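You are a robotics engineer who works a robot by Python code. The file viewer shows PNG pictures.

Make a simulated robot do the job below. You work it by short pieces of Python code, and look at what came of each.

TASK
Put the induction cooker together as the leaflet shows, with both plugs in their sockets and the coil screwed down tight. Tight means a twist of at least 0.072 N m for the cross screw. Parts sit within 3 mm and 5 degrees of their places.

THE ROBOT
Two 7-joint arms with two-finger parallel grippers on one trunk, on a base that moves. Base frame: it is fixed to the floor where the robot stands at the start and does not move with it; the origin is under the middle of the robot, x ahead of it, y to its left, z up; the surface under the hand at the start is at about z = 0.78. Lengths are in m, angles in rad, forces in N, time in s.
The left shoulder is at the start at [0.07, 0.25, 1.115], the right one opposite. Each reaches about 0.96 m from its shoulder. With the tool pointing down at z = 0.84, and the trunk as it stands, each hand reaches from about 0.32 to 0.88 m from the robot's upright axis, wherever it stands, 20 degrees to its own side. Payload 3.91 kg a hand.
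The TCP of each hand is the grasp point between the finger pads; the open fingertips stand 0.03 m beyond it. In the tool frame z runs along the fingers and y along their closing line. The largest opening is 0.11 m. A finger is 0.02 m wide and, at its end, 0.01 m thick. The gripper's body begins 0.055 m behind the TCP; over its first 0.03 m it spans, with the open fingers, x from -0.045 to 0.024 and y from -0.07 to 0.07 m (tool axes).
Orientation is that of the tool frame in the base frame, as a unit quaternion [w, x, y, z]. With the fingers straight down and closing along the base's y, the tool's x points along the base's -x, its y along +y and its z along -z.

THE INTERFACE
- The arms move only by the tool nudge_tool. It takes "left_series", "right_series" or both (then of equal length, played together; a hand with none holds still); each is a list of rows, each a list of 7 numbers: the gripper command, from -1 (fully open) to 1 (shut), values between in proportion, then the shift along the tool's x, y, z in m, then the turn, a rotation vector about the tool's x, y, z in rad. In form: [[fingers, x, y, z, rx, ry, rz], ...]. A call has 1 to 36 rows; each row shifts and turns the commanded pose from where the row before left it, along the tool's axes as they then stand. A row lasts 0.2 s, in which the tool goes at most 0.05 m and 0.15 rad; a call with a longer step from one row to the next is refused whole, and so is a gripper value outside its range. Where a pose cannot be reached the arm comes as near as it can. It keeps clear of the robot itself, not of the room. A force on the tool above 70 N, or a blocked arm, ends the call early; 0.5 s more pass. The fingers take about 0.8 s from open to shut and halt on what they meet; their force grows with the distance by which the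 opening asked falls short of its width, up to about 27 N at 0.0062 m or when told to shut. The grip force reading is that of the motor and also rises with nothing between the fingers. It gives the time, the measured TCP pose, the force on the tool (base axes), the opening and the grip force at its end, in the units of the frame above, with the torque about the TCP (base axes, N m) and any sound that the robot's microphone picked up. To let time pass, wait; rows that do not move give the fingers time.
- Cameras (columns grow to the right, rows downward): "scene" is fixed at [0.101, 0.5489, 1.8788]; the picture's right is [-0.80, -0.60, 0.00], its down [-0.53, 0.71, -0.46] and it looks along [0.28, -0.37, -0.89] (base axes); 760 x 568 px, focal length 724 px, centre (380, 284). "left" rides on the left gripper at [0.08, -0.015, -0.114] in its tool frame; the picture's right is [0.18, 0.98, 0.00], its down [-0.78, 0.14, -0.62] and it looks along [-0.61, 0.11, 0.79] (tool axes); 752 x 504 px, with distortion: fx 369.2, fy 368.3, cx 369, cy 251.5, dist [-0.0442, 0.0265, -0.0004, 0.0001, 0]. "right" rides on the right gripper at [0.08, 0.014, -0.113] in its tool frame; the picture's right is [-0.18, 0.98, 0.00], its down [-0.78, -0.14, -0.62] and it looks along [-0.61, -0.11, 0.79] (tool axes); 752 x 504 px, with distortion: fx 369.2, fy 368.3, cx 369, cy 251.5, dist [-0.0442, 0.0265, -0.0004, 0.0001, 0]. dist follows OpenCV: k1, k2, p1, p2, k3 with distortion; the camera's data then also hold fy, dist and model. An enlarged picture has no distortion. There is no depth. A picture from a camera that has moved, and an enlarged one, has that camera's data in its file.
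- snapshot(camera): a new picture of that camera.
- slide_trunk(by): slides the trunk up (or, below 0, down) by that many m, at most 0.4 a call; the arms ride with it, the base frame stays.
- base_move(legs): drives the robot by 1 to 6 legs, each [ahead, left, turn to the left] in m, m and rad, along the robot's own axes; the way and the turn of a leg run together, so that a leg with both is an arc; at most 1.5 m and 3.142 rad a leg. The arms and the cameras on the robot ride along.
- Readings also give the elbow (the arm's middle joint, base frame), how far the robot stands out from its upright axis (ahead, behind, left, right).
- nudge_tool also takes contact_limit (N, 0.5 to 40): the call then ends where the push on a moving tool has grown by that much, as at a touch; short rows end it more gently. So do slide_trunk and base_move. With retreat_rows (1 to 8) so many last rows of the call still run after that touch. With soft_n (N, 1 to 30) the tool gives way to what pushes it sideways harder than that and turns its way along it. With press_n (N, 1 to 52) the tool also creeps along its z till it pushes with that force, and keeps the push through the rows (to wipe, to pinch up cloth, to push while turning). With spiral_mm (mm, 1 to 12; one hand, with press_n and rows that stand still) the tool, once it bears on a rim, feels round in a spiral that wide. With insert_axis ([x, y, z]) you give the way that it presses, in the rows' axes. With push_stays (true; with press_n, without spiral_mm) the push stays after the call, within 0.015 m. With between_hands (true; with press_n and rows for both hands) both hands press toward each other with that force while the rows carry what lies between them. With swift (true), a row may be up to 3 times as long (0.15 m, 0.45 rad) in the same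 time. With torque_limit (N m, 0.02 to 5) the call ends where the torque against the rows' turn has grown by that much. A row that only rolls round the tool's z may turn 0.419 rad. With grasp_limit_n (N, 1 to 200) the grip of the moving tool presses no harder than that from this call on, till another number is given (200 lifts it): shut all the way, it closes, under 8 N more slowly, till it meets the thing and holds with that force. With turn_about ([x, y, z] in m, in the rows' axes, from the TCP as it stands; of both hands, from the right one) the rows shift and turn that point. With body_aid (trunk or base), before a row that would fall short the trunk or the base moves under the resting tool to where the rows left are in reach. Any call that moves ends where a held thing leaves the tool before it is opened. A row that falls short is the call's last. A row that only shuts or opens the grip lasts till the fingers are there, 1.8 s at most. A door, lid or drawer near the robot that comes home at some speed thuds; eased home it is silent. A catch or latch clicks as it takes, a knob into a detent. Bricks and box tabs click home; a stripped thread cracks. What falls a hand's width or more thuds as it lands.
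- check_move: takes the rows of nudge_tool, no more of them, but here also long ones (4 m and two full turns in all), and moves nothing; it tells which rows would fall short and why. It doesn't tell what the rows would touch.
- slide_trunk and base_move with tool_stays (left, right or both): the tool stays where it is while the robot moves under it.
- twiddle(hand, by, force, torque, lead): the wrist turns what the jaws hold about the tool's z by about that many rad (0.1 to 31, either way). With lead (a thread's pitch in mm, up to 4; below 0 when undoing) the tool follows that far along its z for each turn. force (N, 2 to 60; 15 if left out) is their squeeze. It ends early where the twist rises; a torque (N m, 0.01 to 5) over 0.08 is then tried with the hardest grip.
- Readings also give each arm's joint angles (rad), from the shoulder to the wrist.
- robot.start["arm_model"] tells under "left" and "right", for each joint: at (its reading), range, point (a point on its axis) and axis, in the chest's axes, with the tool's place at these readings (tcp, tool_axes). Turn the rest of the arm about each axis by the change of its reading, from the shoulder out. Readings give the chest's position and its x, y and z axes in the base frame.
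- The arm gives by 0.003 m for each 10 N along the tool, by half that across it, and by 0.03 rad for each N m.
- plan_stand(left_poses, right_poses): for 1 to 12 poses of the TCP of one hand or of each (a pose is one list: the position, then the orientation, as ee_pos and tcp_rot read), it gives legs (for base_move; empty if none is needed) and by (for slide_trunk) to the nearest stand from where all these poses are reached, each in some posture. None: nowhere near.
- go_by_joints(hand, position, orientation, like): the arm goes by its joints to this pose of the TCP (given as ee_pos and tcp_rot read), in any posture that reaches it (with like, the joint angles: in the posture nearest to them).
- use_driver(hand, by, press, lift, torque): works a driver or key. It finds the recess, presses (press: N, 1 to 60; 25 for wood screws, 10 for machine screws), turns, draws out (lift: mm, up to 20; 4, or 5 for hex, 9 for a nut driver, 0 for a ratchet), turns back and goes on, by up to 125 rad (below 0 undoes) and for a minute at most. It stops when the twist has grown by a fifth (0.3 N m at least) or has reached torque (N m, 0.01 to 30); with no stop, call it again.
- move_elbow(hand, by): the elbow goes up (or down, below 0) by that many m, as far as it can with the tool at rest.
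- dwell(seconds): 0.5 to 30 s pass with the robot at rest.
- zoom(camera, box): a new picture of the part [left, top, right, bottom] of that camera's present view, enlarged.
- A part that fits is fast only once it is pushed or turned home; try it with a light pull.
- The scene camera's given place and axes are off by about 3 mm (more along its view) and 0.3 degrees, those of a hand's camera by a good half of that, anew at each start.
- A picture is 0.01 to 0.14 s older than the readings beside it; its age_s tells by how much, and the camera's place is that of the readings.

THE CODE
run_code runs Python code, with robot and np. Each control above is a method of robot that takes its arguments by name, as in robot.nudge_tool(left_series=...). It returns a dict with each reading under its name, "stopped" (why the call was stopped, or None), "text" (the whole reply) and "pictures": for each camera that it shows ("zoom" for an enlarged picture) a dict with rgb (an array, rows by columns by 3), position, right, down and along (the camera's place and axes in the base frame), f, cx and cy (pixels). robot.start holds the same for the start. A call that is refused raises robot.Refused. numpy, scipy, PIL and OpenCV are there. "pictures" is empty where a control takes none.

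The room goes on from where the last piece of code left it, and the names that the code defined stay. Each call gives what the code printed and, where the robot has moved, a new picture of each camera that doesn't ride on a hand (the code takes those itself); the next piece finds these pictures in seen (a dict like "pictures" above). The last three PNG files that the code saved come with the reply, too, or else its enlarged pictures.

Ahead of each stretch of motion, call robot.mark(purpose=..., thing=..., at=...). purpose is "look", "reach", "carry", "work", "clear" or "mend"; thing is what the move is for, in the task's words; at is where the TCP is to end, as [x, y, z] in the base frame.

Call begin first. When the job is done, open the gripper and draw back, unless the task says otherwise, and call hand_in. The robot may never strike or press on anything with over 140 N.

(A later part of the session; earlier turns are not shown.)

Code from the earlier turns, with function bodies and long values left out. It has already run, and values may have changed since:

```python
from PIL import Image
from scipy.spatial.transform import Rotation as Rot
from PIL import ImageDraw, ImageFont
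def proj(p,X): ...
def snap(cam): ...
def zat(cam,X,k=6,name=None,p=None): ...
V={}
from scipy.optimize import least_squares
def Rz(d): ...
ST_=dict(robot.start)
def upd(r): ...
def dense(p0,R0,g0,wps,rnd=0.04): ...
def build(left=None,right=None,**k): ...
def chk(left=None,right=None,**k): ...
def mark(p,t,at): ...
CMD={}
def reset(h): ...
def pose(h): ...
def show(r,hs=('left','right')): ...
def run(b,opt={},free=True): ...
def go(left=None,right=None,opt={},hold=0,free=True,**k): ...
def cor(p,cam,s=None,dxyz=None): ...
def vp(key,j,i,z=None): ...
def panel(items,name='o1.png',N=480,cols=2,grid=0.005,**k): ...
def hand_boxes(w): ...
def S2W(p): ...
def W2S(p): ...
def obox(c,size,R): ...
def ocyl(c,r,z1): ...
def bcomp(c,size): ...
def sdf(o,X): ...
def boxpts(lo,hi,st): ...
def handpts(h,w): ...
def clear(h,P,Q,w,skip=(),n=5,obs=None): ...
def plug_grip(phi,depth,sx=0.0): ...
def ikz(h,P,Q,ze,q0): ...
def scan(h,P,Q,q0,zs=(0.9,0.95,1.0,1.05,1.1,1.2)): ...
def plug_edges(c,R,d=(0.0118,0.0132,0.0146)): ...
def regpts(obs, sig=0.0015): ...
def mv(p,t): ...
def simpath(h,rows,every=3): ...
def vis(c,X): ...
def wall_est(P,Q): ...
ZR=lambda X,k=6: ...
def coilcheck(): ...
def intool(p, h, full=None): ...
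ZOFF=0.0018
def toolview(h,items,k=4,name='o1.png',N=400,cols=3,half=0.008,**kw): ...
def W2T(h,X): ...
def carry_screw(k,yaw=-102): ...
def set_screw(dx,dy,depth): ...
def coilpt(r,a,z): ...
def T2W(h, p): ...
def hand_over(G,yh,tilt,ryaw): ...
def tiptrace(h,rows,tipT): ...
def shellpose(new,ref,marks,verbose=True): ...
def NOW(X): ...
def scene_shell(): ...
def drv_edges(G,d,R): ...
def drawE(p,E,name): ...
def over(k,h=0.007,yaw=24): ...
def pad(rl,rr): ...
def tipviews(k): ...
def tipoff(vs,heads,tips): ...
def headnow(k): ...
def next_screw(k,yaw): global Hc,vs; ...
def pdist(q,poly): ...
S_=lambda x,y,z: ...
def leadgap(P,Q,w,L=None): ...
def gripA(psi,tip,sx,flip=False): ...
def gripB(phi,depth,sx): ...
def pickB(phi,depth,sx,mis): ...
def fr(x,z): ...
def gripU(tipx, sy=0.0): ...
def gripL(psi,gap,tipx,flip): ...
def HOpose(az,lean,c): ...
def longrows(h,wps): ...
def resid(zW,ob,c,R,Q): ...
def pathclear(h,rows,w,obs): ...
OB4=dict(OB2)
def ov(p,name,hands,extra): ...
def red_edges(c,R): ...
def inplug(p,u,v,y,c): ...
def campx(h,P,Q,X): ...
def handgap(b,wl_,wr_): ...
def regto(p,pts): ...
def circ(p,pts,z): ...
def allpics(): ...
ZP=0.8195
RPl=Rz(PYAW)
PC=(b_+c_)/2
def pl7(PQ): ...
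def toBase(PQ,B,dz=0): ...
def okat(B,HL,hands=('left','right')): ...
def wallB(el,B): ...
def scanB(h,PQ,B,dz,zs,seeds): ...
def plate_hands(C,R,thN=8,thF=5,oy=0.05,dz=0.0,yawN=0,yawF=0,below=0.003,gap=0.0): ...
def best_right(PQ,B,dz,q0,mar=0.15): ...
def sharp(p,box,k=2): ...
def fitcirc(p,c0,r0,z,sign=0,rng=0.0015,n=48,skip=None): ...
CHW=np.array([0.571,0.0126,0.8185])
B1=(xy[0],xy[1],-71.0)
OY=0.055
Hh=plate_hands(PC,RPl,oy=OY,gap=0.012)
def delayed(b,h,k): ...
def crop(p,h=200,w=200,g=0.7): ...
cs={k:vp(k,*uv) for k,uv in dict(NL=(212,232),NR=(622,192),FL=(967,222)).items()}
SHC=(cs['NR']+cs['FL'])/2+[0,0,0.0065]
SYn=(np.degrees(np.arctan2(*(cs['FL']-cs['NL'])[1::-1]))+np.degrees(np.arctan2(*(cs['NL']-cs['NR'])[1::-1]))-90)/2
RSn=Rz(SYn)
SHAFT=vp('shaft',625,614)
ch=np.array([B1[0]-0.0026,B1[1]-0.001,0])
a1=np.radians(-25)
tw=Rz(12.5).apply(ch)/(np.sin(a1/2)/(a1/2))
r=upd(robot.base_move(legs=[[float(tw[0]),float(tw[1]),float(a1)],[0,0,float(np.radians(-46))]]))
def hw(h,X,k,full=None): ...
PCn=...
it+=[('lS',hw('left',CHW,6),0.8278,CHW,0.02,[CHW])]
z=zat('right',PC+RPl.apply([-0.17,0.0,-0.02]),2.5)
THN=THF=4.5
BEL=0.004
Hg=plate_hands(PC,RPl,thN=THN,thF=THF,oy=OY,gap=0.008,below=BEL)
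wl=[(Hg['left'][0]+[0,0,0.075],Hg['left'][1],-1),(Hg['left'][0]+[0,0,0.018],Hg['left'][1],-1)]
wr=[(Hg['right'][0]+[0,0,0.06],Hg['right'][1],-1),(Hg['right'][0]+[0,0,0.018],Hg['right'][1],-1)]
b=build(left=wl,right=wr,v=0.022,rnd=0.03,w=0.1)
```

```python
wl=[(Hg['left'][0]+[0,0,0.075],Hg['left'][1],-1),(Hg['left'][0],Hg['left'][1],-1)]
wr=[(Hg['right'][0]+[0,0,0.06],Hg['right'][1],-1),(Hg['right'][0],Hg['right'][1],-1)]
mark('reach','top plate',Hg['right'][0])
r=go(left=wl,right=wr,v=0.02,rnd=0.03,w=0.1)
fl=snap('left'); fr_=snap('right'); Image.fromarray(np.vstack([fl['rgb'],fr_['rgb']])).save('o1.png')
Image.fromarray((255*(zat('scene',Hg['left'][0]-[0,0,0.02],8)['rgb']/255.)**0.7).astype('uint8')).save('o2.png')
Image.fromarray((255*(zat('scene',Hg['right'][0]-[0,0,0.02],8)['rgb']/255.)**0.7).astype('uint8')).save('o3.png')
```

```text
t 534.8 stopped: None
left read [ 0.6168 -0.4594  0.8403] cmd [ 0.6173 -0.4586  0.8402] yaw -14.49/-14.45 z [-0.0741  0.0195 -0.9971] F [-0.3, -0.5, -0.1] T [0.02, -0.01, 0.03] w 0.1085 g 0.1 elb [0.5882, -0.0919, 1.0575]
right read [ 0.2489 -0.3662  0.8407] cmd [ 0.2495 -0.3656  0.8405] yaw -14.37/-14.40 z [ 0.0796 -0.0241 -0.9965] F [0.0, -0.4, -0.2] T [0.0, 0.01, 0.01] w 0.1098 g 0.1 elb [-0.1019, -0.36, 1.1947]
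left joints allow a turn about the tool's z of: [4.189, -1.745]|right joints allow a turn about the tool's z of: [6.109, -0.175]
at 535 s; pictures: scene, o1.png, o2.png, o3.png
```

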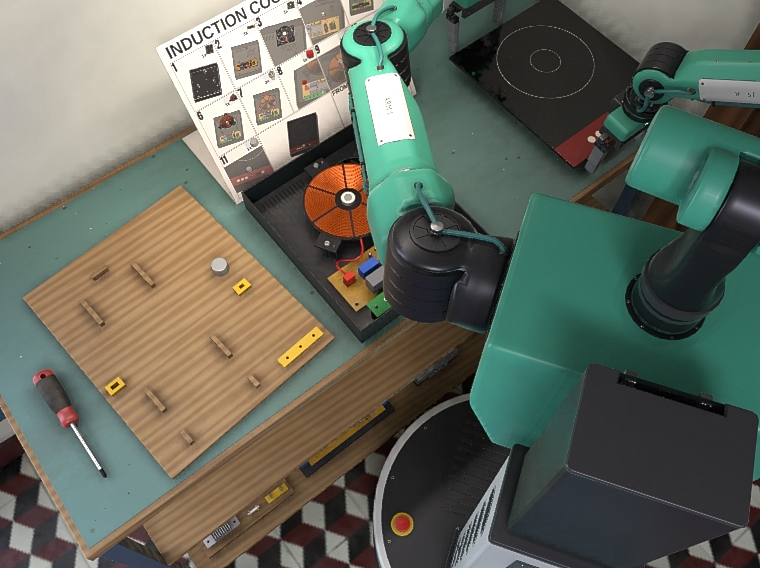

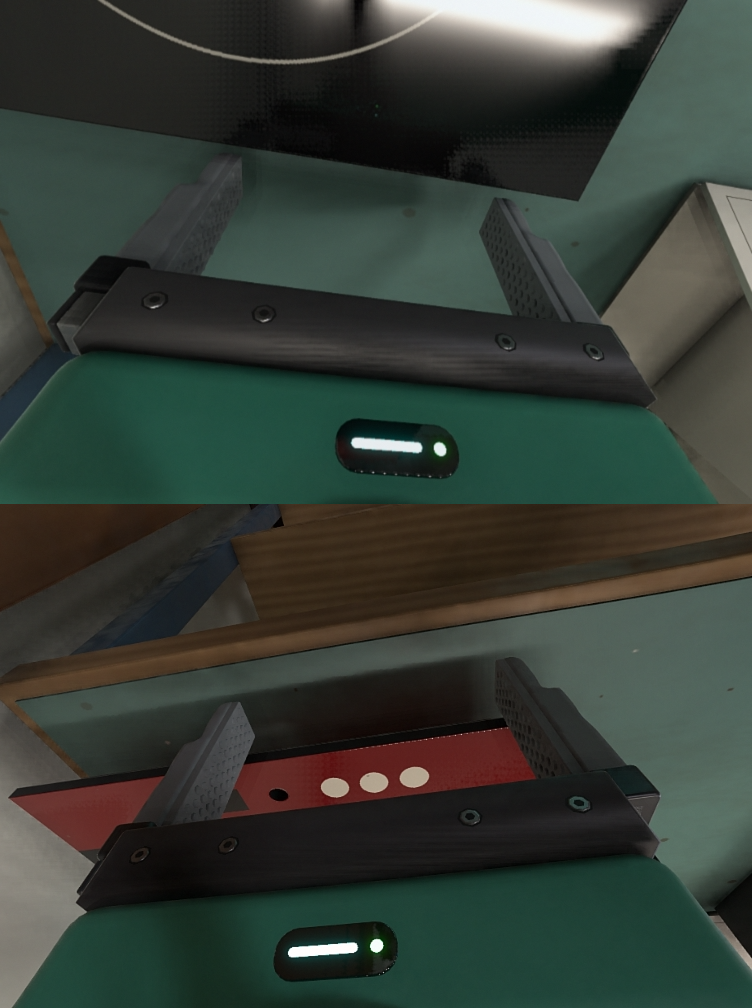

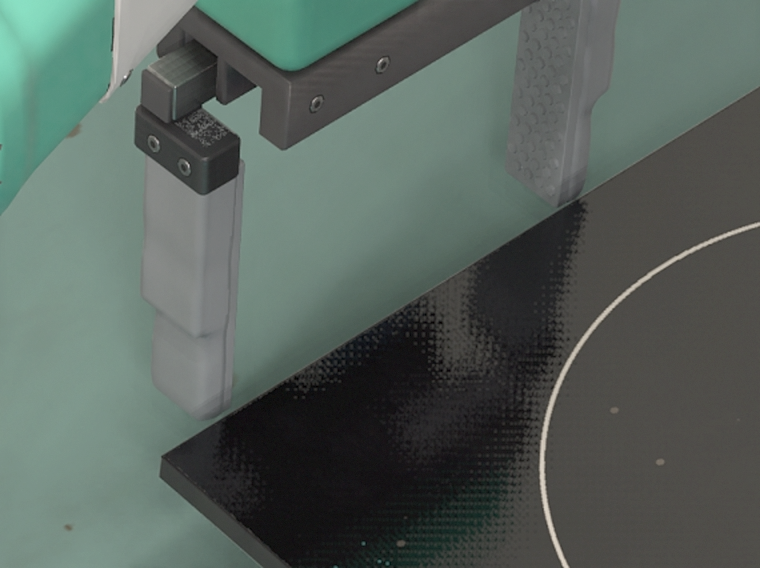

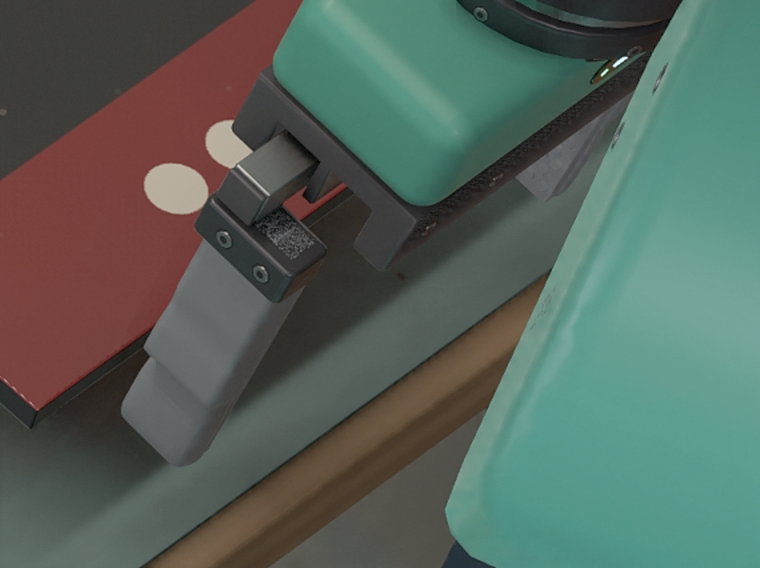

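```python
ux=RPl.apply([1,0,0]); Pl,Ql=CMD['left']; Pr,Qr=CMD['right']
# gaps as each hand's own camera sees them
zl=hw('left',PC+RPl.apply([0.17,OY,0]),1.6); zr=hw('right',PC+RPl.apply([-0.17,OY,0]),1.6)
pts=[('l%d'%i,zl,ZP,PC+RPl.apply([0.17,y,0]),0.012,[PC+RPl.apply([0.17,y,0])]) for i,y in enumerate((0.0,0.055,0.10))]+[('r%d'%i,zr,ZP,PC+RPl.apply([-0.17,y,0]),0.012,[PC+RPl.apply([-0.17,y,0])]) for i,y in enumerate((0.01,0.055,0.095))]
panel(pts,name='o1.png',cols=3,N=300,gamma=0.6)
mark('reach','top plate',Pr+ux*0.008)
r=go(left=[(Pl-ux*0.0095,Ql,-1)],right=[(Pr+ux*0.0095,Qr,-1)],v=0.002,opt={'contact_limit':4})
print((CMD['left'][0]-Pl)@ux,(CMD['right'][0]-Pr)@ux)
```

```text
t 536.6 stopped: None
left read [ 0.6095 -0.4575  0.8421] cmd [ 0.6089 -0.4564  0.8406] yaw -14.13/-14.35 z [-0.0721  0.019  -0.9972] F [3.1, -0.2, 0.4] T [-0.02, -0.09, -0.1] w 0.1084 g 0.1 elb [0.5889, -0.0907, 1.0542]
right read [ 0.2555 -0.367   0.8407] cmd [ 0.2578 -0.3678  0.8407] yaw -14.24/-14.37 z [ 0.0738 -0.0213 -0.997 ] F [-4.6, 1.4, 1.3] T [0.04, 0.07, 0.15] w 0.1098 g 0.0 elb [-0.0962, -0.3608, 1.19]
left joints allow a turn about the tool's z of: [4.189, -1.745]|right joints allow a turn about the tool's z of: [6.109, -0.175]
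-0.008698998930473007 0.008596150087036288
at 537 s; pictures: scene, o1.png
```

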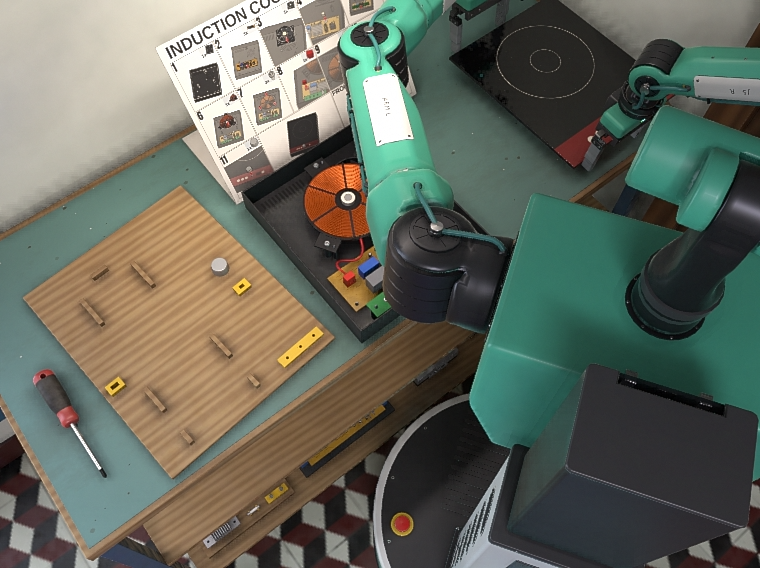

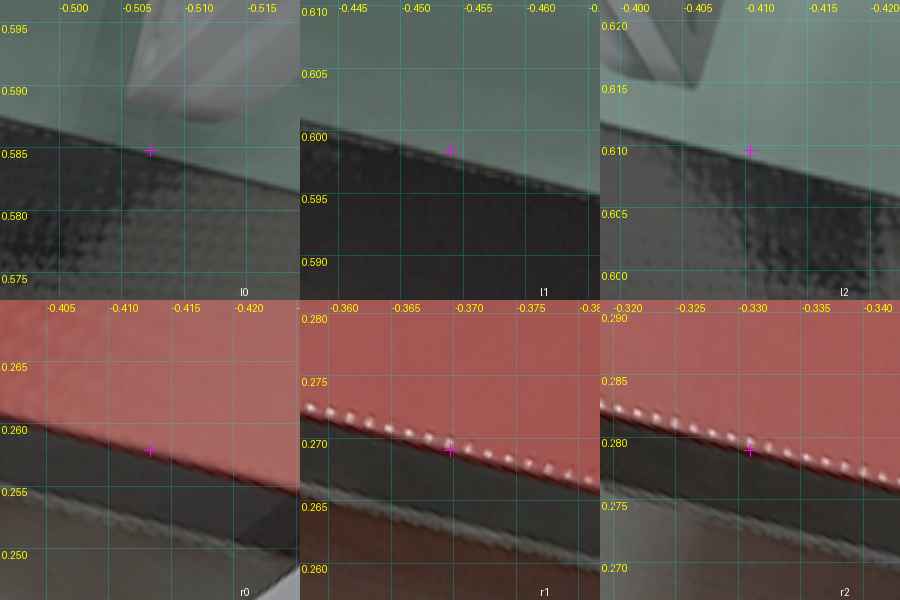

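```python
def sq_rows(dp,dyaw=0.0,n=6,tail=0,rv=None):
    # the plate's middle shifts by dp and turns (world axes); the same rows for both hands, each in its own axes
    wt=np.minimum(1,np.minimum((np.arange(n)+1)/2.5,(n-np.arange(n))/3.0)) if n>=3 else np.ones(n); wt=wt/wt.sum(); out={}
    rv=np.array([0,0,np.radians(dyaw)]) if rv is None else np.array(rv)
    for h in('left','right'):
        Q=CMD[h][1]; rows=[]
        for w in wt:
            rows.append([-1.0]+[float(x) for x in Q.inv().apply(np.array(dp)*w)]+[float(x) for x in Q.inv().apply(rv*w)]); Q=Rot.from_rotvec(rv*w)*Q
        out[h+'_series']=rows+[[-1.0,0,0,0,0,0,0]]*tail
    return out
Pr,Qr=CMD['right']; MID=Qr.inv().apply(PC+[0,0,ZOFF-0.003]-Pr); print(MID)
SQ={'press_n':22,'between_hands':True,'turn_about':[float(x) for x in MID]}
mark('work','top plate',Pr)
r=run(sq_rows([0,0,0],n=1,tail=5),SQ); print(r['text'][-500:])
```

```text
[-0.1791 -0.0539  0.0367]
t 538.0 stopped: None
left read [ 0.6085 -0.4577  0.8428] cmd [ 0.6086 -0.4566  0.8414] yaw -14.14/-14.07 z [-0.0509  0.0123 -0.9986] F [20.3, -6.9, -0.6] T [-0.16, -0.54, -0.06] w 0.1084 g 0.1 elb [0.5907, -0.0884, 1.053]
right read [ 0.2583 -0.3674  0.8407] cmd [ 0.2585 -0.3673  0.8413] yaw -14.25/-14.25 z [ 0.0506 -0.0144 -0.9986] F [-20.9, 4.7, 4.0] T [0.19, 0.46, 0.11] w 0.1098 g 0.1 elb [-0.0902, -0.3569, 1.1909]
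left joints allow a turn about the tool's z of: [4.189, -1.745]|right joints allow a turn about the tool's z of: [6.109, -0.175]|left_mean force: [17.41, -5.92, -0.55]|right_mean force: [-18.37, 4.62, 4.14]
s: [1.78, 0.14, -2.065, 1.555, -1.356, 1.068, -2.831]
right_elbow: [-0.0902, -0.3569, 1.1909]
left joints allow a turn about the tool's z of: [4.189, -1.745]
right joints allow a turn about the tool's z of: [6.109, -0.175]
trunk travel left (down, up): [-0.55, 0.39]
robot x, y, heading: [0.0385, 0.1703, -1.254]
stands out: [0.839, 0.29, 0.519, 0.363]
chest position: [0.0426, 0.1647, 1.118]
chest axes: [[0.3103, -0.9506, -0.0047], [0.9506, 0.3103, -0.0009], [0.0023, -0.0042, 1.0]]
stops so far: 1
at 538 s; pictures: scene
```

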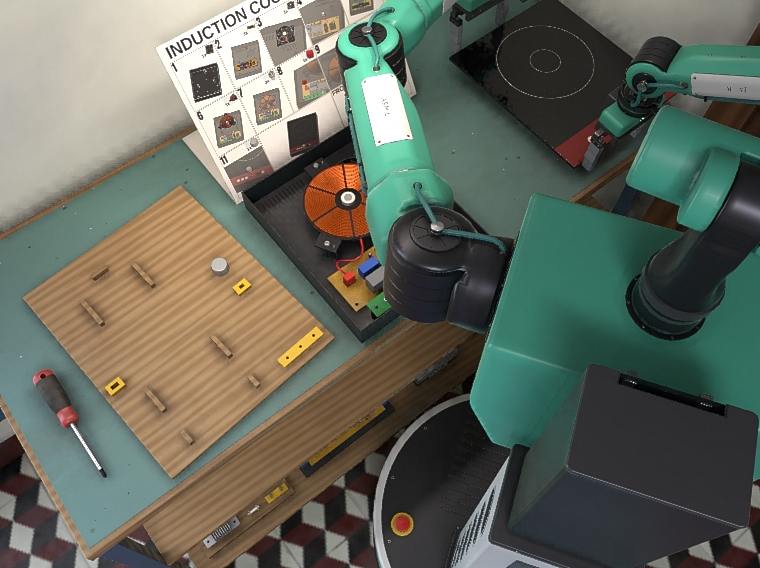

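```python
QC={h:Hg[h][1] for h in Hg}
def sq_rows(dp,dyaw=0.0,n=6,tail=0,rv=None):
    wt=np.minimum(1,np.minimum((np.arange(n)+1)/2.5,(n-np.arange(n))/3.0)) if n>=3 else np.ones(n); wt=wt/wt.sum(); out={}
    rv=np.array([0,0,np.radians(dyaw)]) if rv is None else np.array(rv)
    for h in('left','right'):
        Q=QC[h]; rows=[]
        for w in wt:
            rows.append([-1.0]+[float(x) for x in Q.inv().apply(np.array(dp)*w)]+[float(x) for x in Q.inv().apply(rv*w)]); Q=Rot.from_rotvec(rv*w)*Q
        out[h+'_series']=rows+[[-1.0,0,0,0,0,0,0]]*tail
    return out
def inhand(name='o1.png'):
    # the plate's marks in each hand's frame
    zr=intool(snap('right'),'right'); zl=intool(snap('left'),'left')
    a=robot.zoom(camera='right',box=[150,170,600,330])['pictures']['zoom']['rgb']; b=robot.zoom(camera='left',box=[170,100,620,260])['pictures']['zoom']['rgb']
    im=np.vstack([a,b]); Image.fromarray((255*(im/255.)**0.65).astype('uint8')).save(name); return im
im0=inhand('o1.png')
mark('carry','top plate',Pr+[0,0,0.012])
r=run(sq_rows([0,0,0.012],n=5,tail=3),SQ)
im1=inhand('o2.png')
```

```text
t 539.8 stopped: None
left read [ 0.6097 -0.4562  0.8523] cmd [ 0.6101 -0.4557  0.8513] yaw -14.01/-13.95 z [-0.0459  0.0198 -0.9987] F [22.2, -5.9, -3.4] T [0.05, -0.68, 0.04] w 0.1084 g 0.1 elb [0.5906, -0.0856, 1.0597]
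right read [ 0.2585 -0.3672  0.8498] cmd [ 0.2586 -0.3669  0.8497] yaw -14.03/-14.04 z [ 0.0496 -0.0061 -0.9987] F [-20.9, 6.9, -4.3] T [0.4, 0.55, 0.21] w 0.1098 g 0.1 elb [-0.0933, -0.3597, 1.196]
left joints allow a turn about the tool's z of: [4.189, -1.745]|right joints allow a turn about the tool's z of: [6.109, -0.175]|left_mean force: [21.85, -6.01, -3.82]|right_mean force: [-21.07, 5.78, -3.89]
at 540 s; pictures: scene, o1.png, o2.png
```

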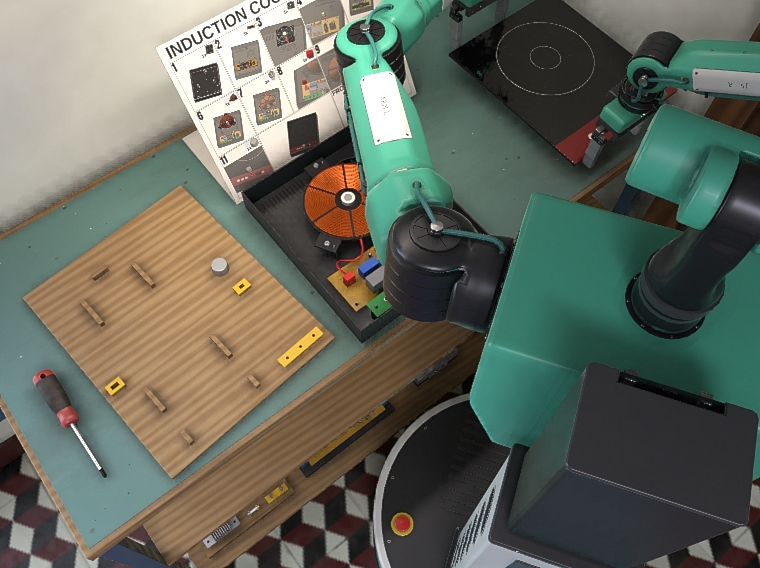

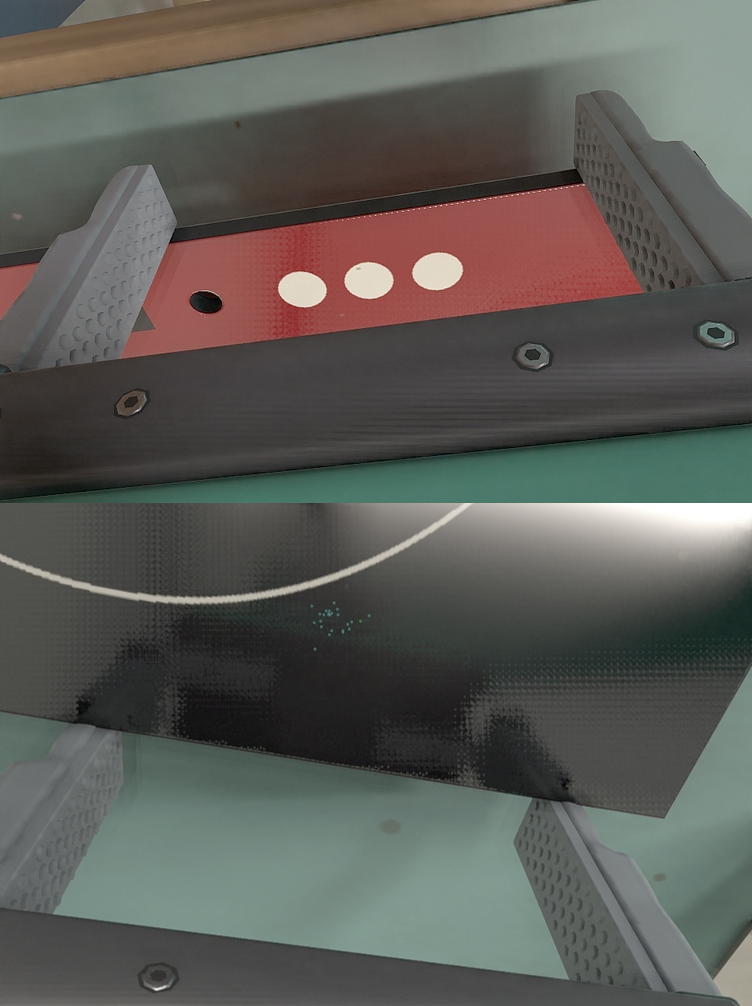

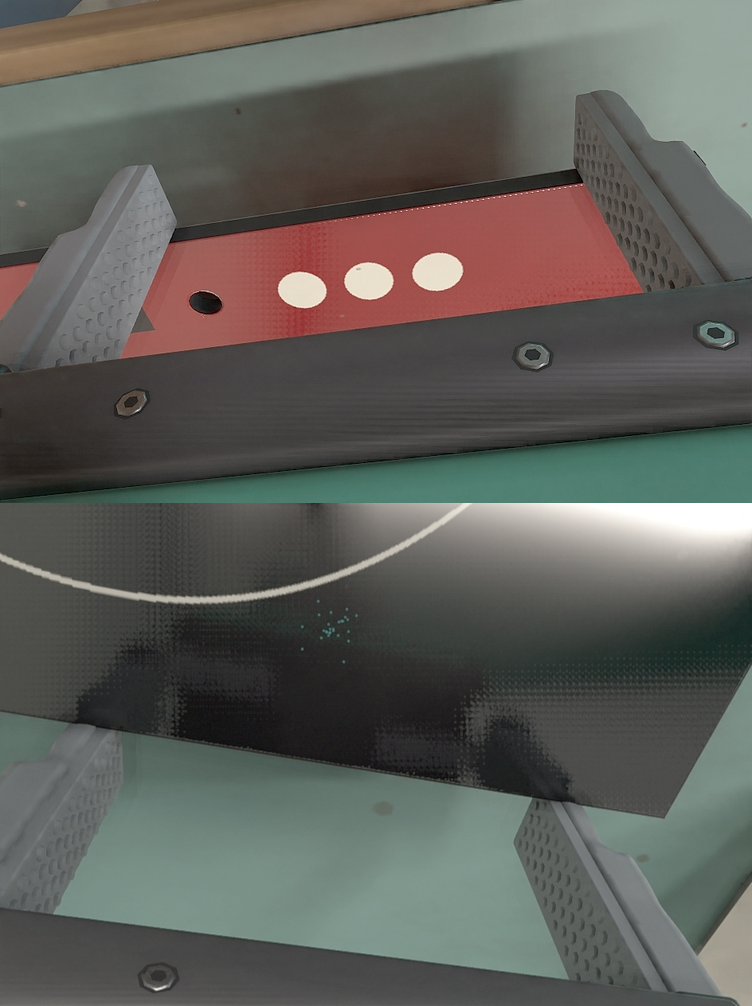

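```python
uxs,uys=RSn.apply([1,0,0]),RSn.apply([0,1,0])
def plate_now():
    Pl,Ql=CMD['left']; Pr,Qr=CMD['right']; u=Pl-Pr; yaw=np.degrees(np.arctan2(u[1],u[0])); R=Rz(yaw)
    return (Pl+Pr)/2-R.apply([0,OY,0])-[0,0,Hg['left'][0][2]-ZP+0.0012],yaw
c0,y0=plate_now(); D=SHC-c0; print(c0,y0,D@uxs,D@uys)
for d2 in(0.2,0.24):
    dp=uxs*(D@uxs)+uys*d2+[0,0,0.888+0.0065-c0[2]]
    b1=sq_rows([0,0,dp[2]*0.6],n=4); b2=sq_rows(dp-[0,0,dp[2]*0.6],n=16); b={k:b1[k]+b2[k] for k in b1}
    simpath('left',b['left_series']); simpath('right',b['right_series']); print(robot.check_move(**b)['text'])
S=cor(snap('scene'),'scene'); im=Image.fromarray(S['rgb']); d=ImageDraw.Draw(im)
cb=np.array([0.0385,0.1703,0])+uys*0.29
for z,col in((0.0,(255,255,0)),(0.3,(255,0,255))):
    uv=proj(S,np.array([cb+[0.29*np.cos(a),0.29*np.sin(a),z] for a in np.linspace(0,2*np.pi,60)])); d.line([tuple(x) for x in uv],fill=col)
im.save('o1.png')
```

```text
[ 0.4209 -0.4646  0.8289] -14.165653980159021 -0.01780510335384365 0.4995117527033901
elbow z min/end 1.061 1.085 wall min/end 0.516 0.731 ikerr 0.00 [ 1.38  1.12 -1.34  1.62  1.54 -1.65  1.5 ]
elbow z min/end 1.195 1.261 wall min/end 0.079 0.139 ikerr 0.00 [ 1.96 -0.06 -1.92  1.85 -1.3   1.09 -2.37]
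every row is in reach
elbow z min/end 1.061 1.090 wall min/end 0.516 0.771 ikerr 0.00 [ 1.37  1.22 -1.33  1.71  1.56 -1.64  1.49]
elbow z min/end 1.195 1.265 wall min/end 0.079 0.159 ikerr 0.00 [ 1.97 -0.13 -1.9   1.86 -1.3   1.08 -2.28]
every row is in reach
at 540 s; pictures: scene, o1.png
```

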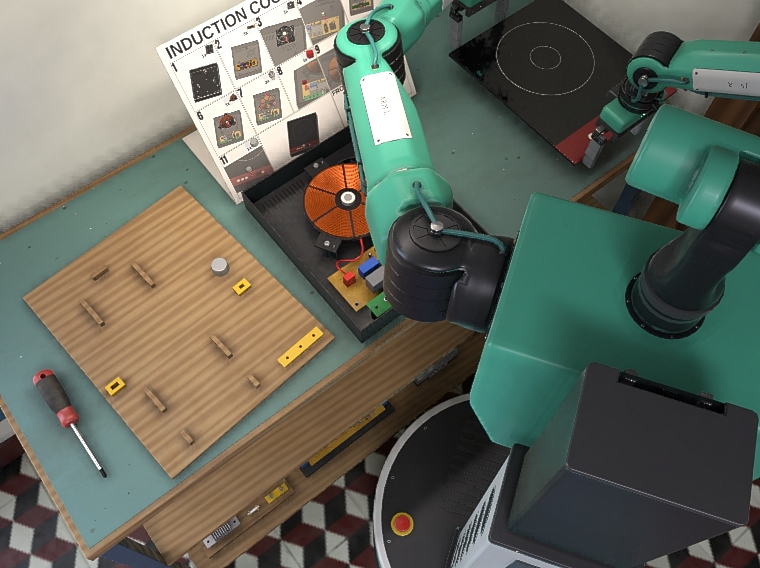

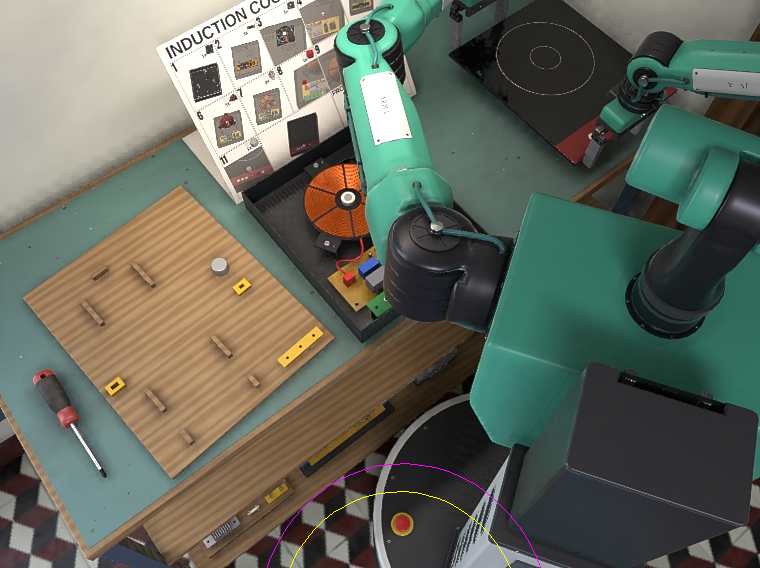

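```python
def sq_path(wps,n,tail=0,rnd=0.03):
    # smooth translation through waypoints (relative, world axes)
    s,pos,_,_=dense(np.zeros(3),Rot.identity(),-1,[(np.array(w),Rot.identity()) for w in wps],rnd)
    c=np.r_[0,np.cumsum(np.linalg.norm(np.diff(pos,axis=0),axis=1)+1e-9)]; k=np.arange(n); wt=np.minimum(1,np.minimum((k+1)/4.0,(n-k)/4.0)); cc=np.r_[0,np.cumsum(wt)/wt.sum()*c[-1]]
    P=np.stack([np.interp(cc,c,pos[:,i]) for i in range(3)],-1); dP_=np.diff(P,axis=0)
    return {h+'_series':[[-1.0]+[float(x) for x in QC[h].inv().apply(d)]+[0,0,0] for d in dP_]+[[-1.0,0,0,0,0,0,0]]*tail for h in('left','right')}
up=0.888+0.0065-c0[2]; dp=uxs*(-0.010)+uys*0.22+[0,0,up]
b=sq_path([[0,0,up*0.75],dp*[0.4,0.4,1],dp],22,tail=2)
mark('carry','top plate',CMD['right'][0]+dp)
r=run(b,SQ); print(plate_now())
im2=inhand('o1.png'); Image.fromarray(np.vstack([snap('left')['rgb'],snap('right')['rgb']])).save('o2.png')
```

```text
t 544.9 stopped: None
left read [ 0.6532 -0.2421  0.9165] cmd [ 0.6541 -0.2406  0.9164] yaw -14.24/-14.22 z [-0.0479  0.0201 -0.9987] F [19.3, -4.9, -3.5] T [0.01, -0.57, 0.01] w 0.1084 g 0.0 elb [0.694, 0.1263, 1.0781]
right read [ 0.3024 -0.1515  0.9162] cmd [ 0.3025 -0.1509  0.9163] yaw -14.37/-14.37 z [ 0.0493 -0.0082 -0.9987] F [-19.1, 5.4, -3.9] T [0.42, 0.49, 0.13] w 0.1098 g 0.0 elb [-0.01, -0.3131, 1.2506]
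left joints allow a turn about the tool's z of: [4.363, -1.396]|right joints allow a turn about the tool's z of: [3.491, -0.698]|left_mean force: [22.38, -5.06, -3.96]|right_mean force: [-22.5, 5.65, -4.4]
(array([ 0.4647, -0.249 ,  0.8948]), np.float64(-14.301495565208024))
at 545 s; pictures: scene, o1.png, o2.png
```

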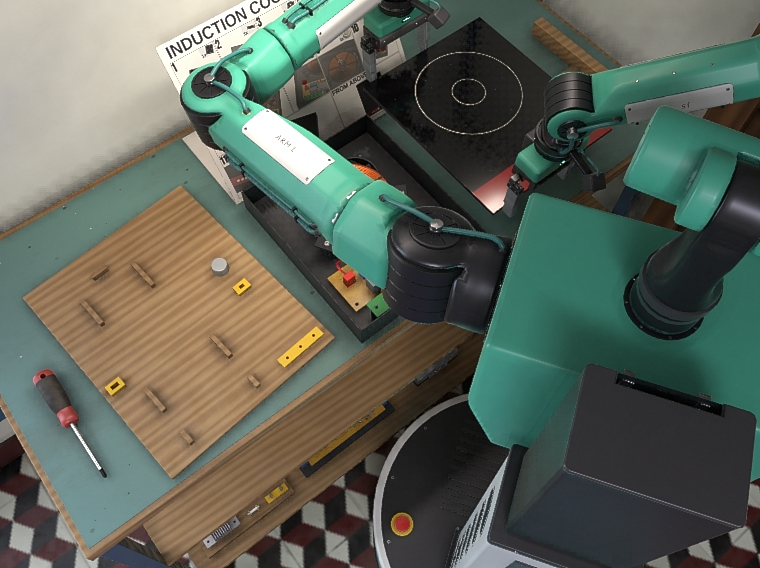

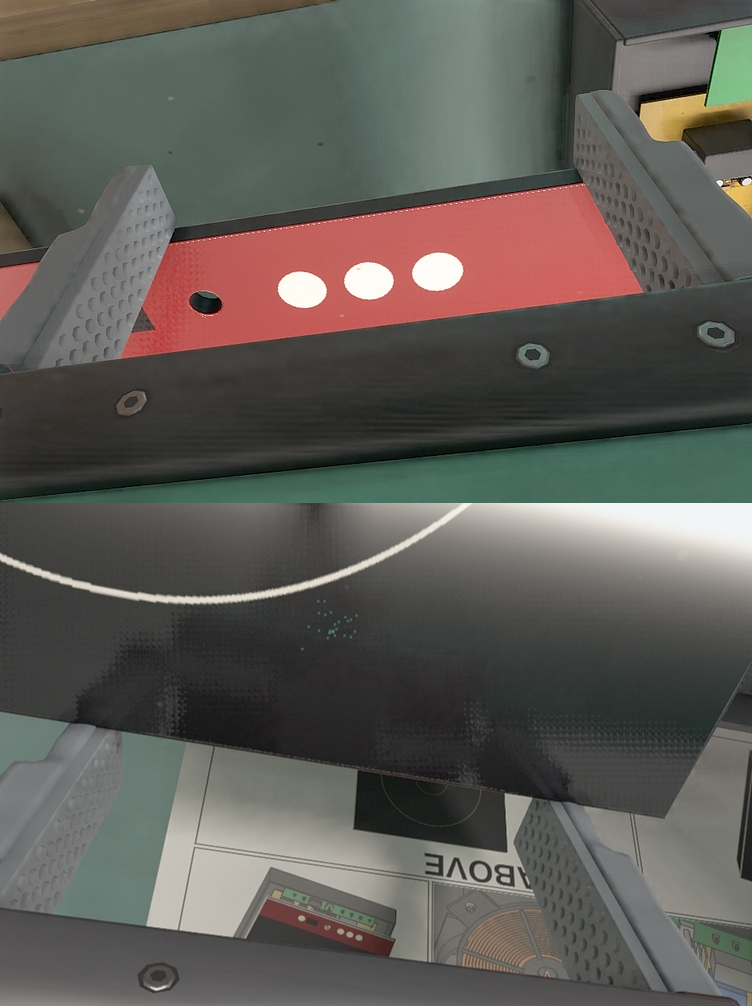

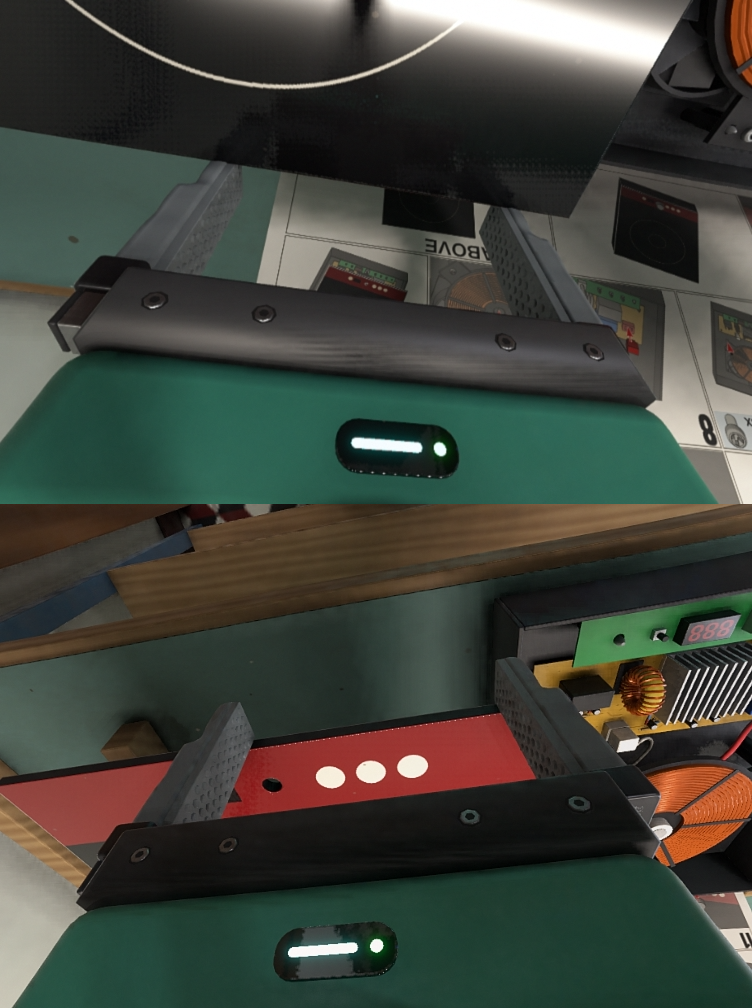

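```python
c1,y1=plate_now(); D=(SHC-c1)*[1,1,0]; hd=ST_['robot x, y, heading'][2]; leg=Rot.from_euler('z',-hd).apply(D); print(D@uxs,D@uys,leg)
mark('carry','top plate',CMD['right'][0]+D)
r=upd(robot.base_move(legs=[[float(leg[0]),float(leg[1]),0.0]])); reset('left'); reset('right'); show(r,['left','right']); print(r['robot x, y, heading'],plate_now())
im2=inhand('o1.png'); Image.fromarray(np.vstack([snap('left')['rgb'],snap('right')['rgb']])).save('o2.png')
```

```text
-0.007108905684888401 0.2797622136474521 [-0.2399  0.144   0.    ]
t 547.0 stopped: None
left read [0.7158 0.0279 0.9154] cmd [0.7158 0.028  0.9147] yaw -14.59/-14.56 z [-0.0496  0.0225 -0.9985] F [19.3, -6.5, -3.9] T [0.06, -0.62, -0.13] w 0.1084 g 0.0 elb [0.76, 0.3968, 1.0774]
right read [0.3651 0.1198 0.9154] cmd [0.3653 0.1203 0.9157] yaw -14.73/-14.72 z [ 0.0499 -0.0044 -0.9987] F [-20.6, 4.5, -3.8] T [0.42, 0.57, 0.06] w 0.1098 g 0.1 elb [0.0508, -0.04, 1.2507]
[0.1058, 0.4453, -1.263] (array([0.5265, 0.021 , 0.8936]), np.float64(-14.754373289383858))
at 547 s; pictures: scene, o1.png, o2.png
```

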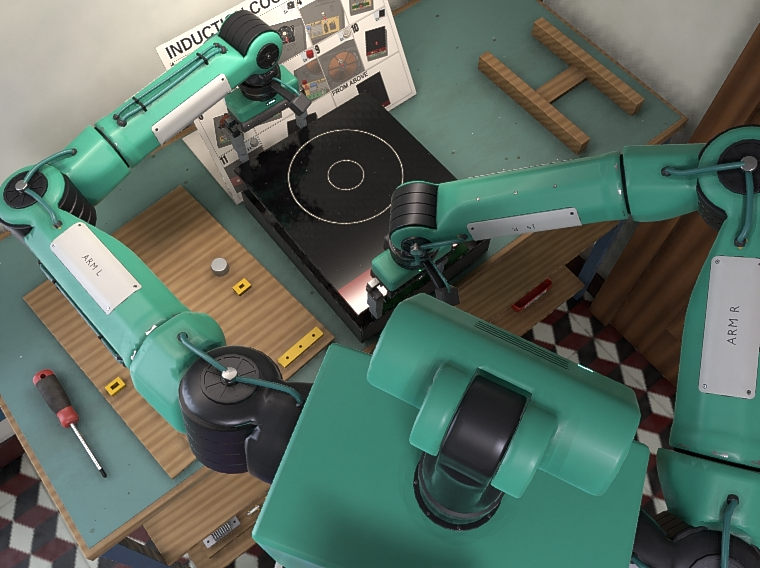

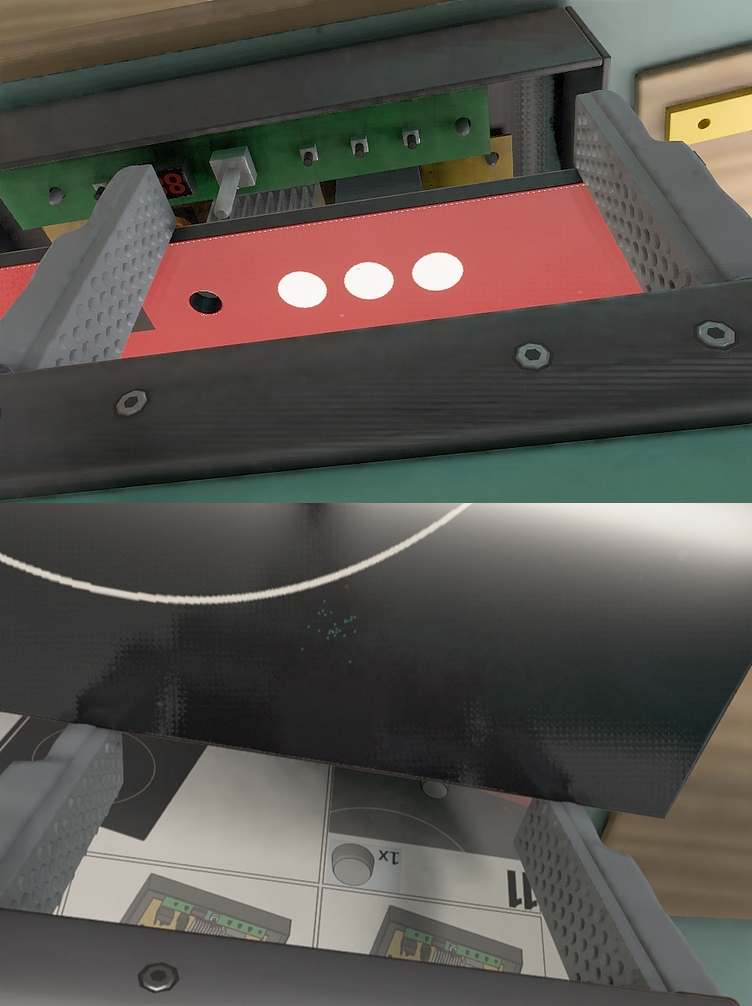

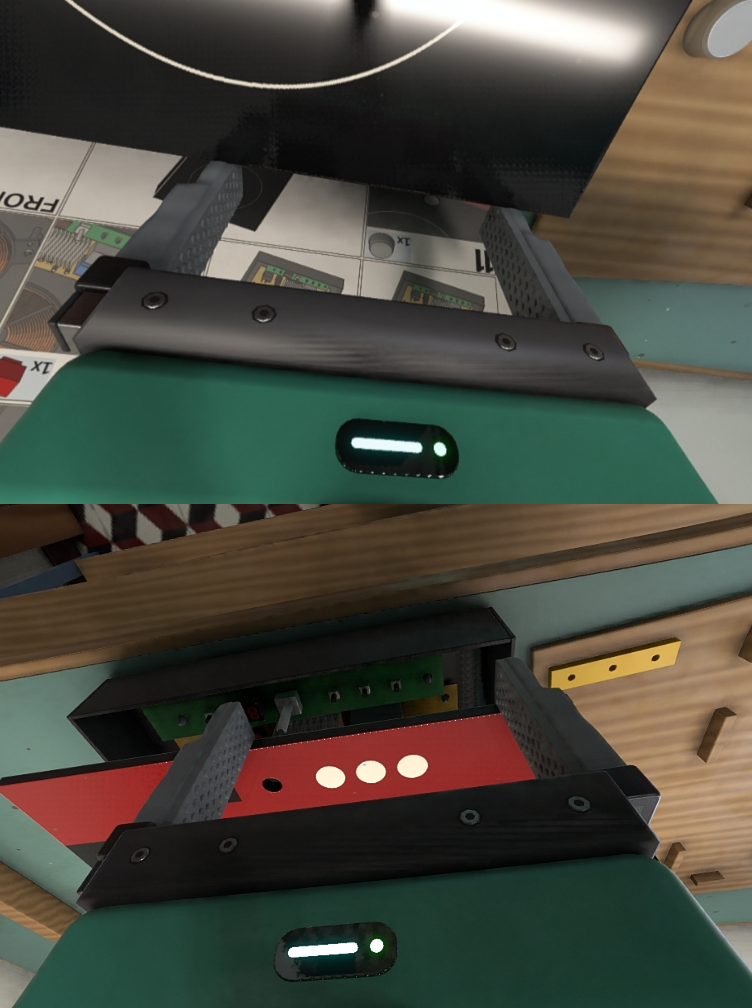

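```python
c2,y2=plate_now(); R2=Rz(y2); zt=c2[2]
Pp=lambda x,y: c2+R2.apply([x,y,0]); Sp=lambda x,y: SHC-[0,0,0.0065]+RSn.apply([x,y,0])
sc=lambda X,k=20: cor(zat('scene',X,k),'scene')
it=[('sNL',sc(Pp(-.17,.14)),zt,Pp(-.17,.14),0.012,[Pp(-.17,.14)]),('sFL',sc(Pp(.17,.14)),zt,Pp(.17,.14),0.012,[Pp(.17,.14)]),('sFR',sc(Pp(.17,-.14)),zt,Pp(.17,-.14),0.012,[Pp(.17,-.14)]),
('lFL',hw('left',Pp(.17,.14),7),zt,Pp(.17,.14),0.012,[Pp(.17,.14)]),('rH',hw('right',Pp(-.1465,0),7),zt,Pp(-.1465,0),0.012,[Pp(-.1465,0)]),('rShaft',hw('right',SHAFT,7),SHAFT[2],SHAFT,0.012,[SHAFT]),
('rsNL',hw('right',Sp(-.17,.14),7),0.8295,Sp(-.17,.14),0.012,[Sp(-.17,.14)]),('rsNR',hw('right',Sp(-.17,-.14),7),0.8295,Sp(-.17,-.14),0.012,[Sp(-.17,-.14)]),('ssNL',sc(Sp(-.17,.14)),0.8295,Sp(-.17,.14),0.012,[Sp(-.17,.14)])]
panel(it,name='o1.png',cols=3,N=360,gamma=0.5)
z=zat('scene',Pp(0,0.14)-[0,0,0.02],4); Image.fromarray((255*(z['rgb']/255.)**0.5).astype('uint8')).save('o2.png')
```

```text
at 547 s; pictures: o1.png, o2.png
```

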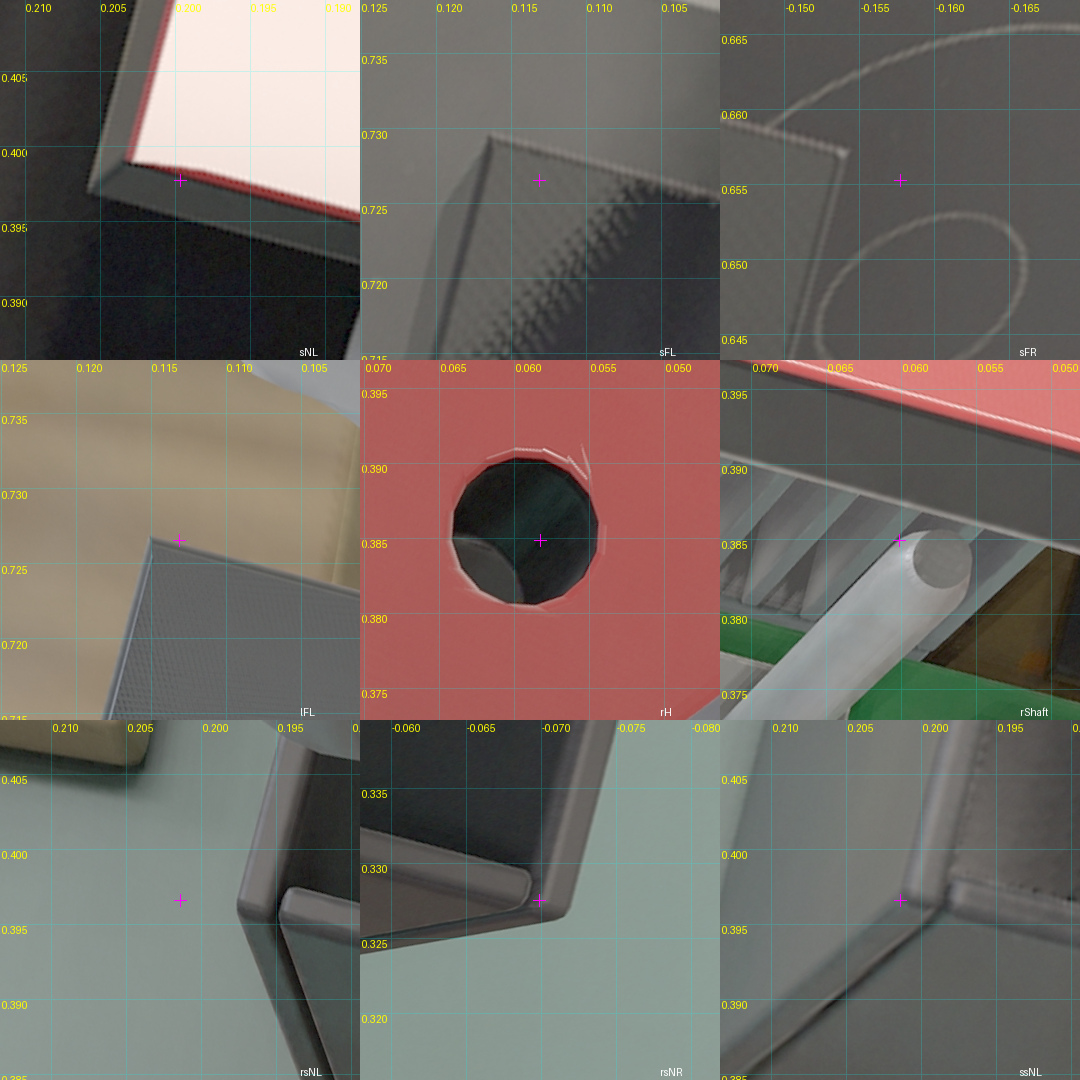

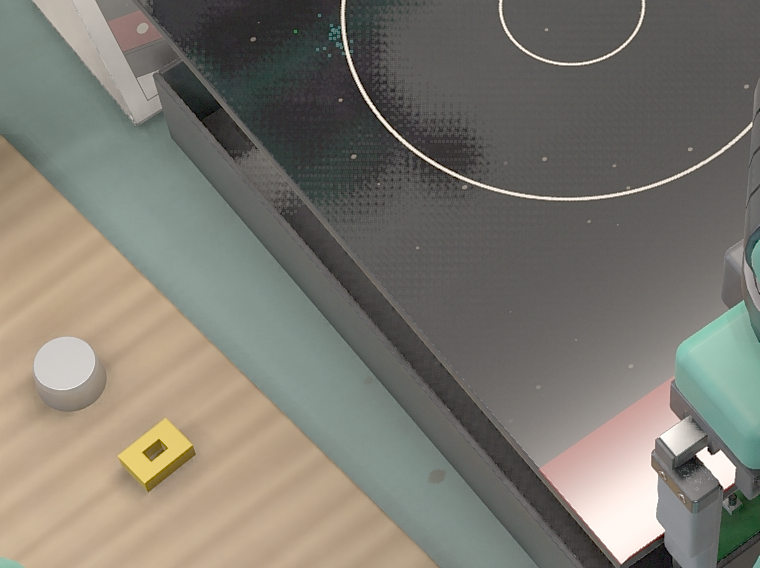

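```python
def rayV(key,j,i):
    X=vp(key,j,i); o=V[key]['o']; d=X-o; return o,d/np.linalg.norm(d)
def fitplate(pl_obs,st_obs,c0,R0_):
    # pl_obs: (cam,ray,local point); st_obs: (cam,ray,world point); hand cameras get a small pose error
    def cam(x,c,o,d):
        if c=='s': return o,d
        k=6 if c=='r' else 12; return o+x[k:k+3],Rot.from_rotvec(x[k+3:k+6]).apply(d)
    def f(x):
        R=Rot.from_rotvec(x[3:6])*R0_; r=[]
        for c,(o,d),X in pl_obs:
            o,d=cam(x,c,o,d); r+=list(np.cross(c0+x[:3]+R.apply(X)-o,d)/0.00025)
        for c,(o,d),X in st_obs:
            o,d=cam(x,c,o,d); r+=list(np.cross(X-o,d)/0.00025)
        return np.r_[r,x[6:9]/0.0015,x[9:12]/0.004,x[12:15]/0.0015,x[15:18]/0.004,x[2]/0.002,x[3:5]/0.006]
    s=least_squares(f,np.zeros(18),x_scale=0.001); x=s.x; c=c0+x[:3]; R=Rot.from_rotvec(x[3:6])*R0_
    print('rms',np.sqrt(np.mean(s.fun[:-15]**2))*0.25,'cam r',np.round(x[6:12]*1000,1),'cam l',np.round(x[12:]*1000,1))
    print('centre - seat (shell axes, mm)',np.round(RSn.inv().apply(c-SHC)*1000,2),'rot deg',np.degrees((RSn.inv()*R).as_rotvec()).round(2),'hole - shaft',np.round(RSn.inv().apply(c+R.apply([-0.1465,0,0])-SHAFT)*1000,2))
    return c,R
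A_,B_=0.1701,0.1399
po=[('s',rayV('sNL',127,162),[-A_,B_,0]),('s',rayV('sFL',490,134),[A_,B_,0]),('s',rayV('sFR',849,152),[A_,-B_,0]),('l',rayV('lFL',151,537),[A_,B_,0]),('r',rayV('rH',526,532),[-0.1465,0,0])]
so=[('r',rayV('rShaft',942,559),SHAFT),('r',rayV('rsNL',236,912),Sp(-A_,B_)),('r',rayV('rsNR',568,917),Sp(-A_,-B_))]
cF,RF=fitplate(po,so,c2,R2)
it=[('rNR',hw('right',Pp(-.17,-.135),5),zt,Pp(-.17,-.135),0.012,[Pp(-.17,-.14)]),('lK',hw('left',np.array([0.6735,0.2385,0.8022]),6),0.8022,np.array([0.6735,0.2385,0.8022]),0.02,[(0.6735,0.2385)])]
panel(it,name='o1.png',cols=2,N=360,gamma=0.6)
```

```text
rms 0.10273727238798526 cam r [ 0.2  2.9  1.1  0.8 -0.   3. ] cam l [ 0.9  2.   1.7  2.9 -1.9  0.7]
centre - seat (shell axes, mm) [ 0.43  1.58 58.97] rot deg [ 0.24 -0.17 -0.44] hole - shaft [ 0.36  2.57 44.05]
at 547 s; pictures: o1.png
```

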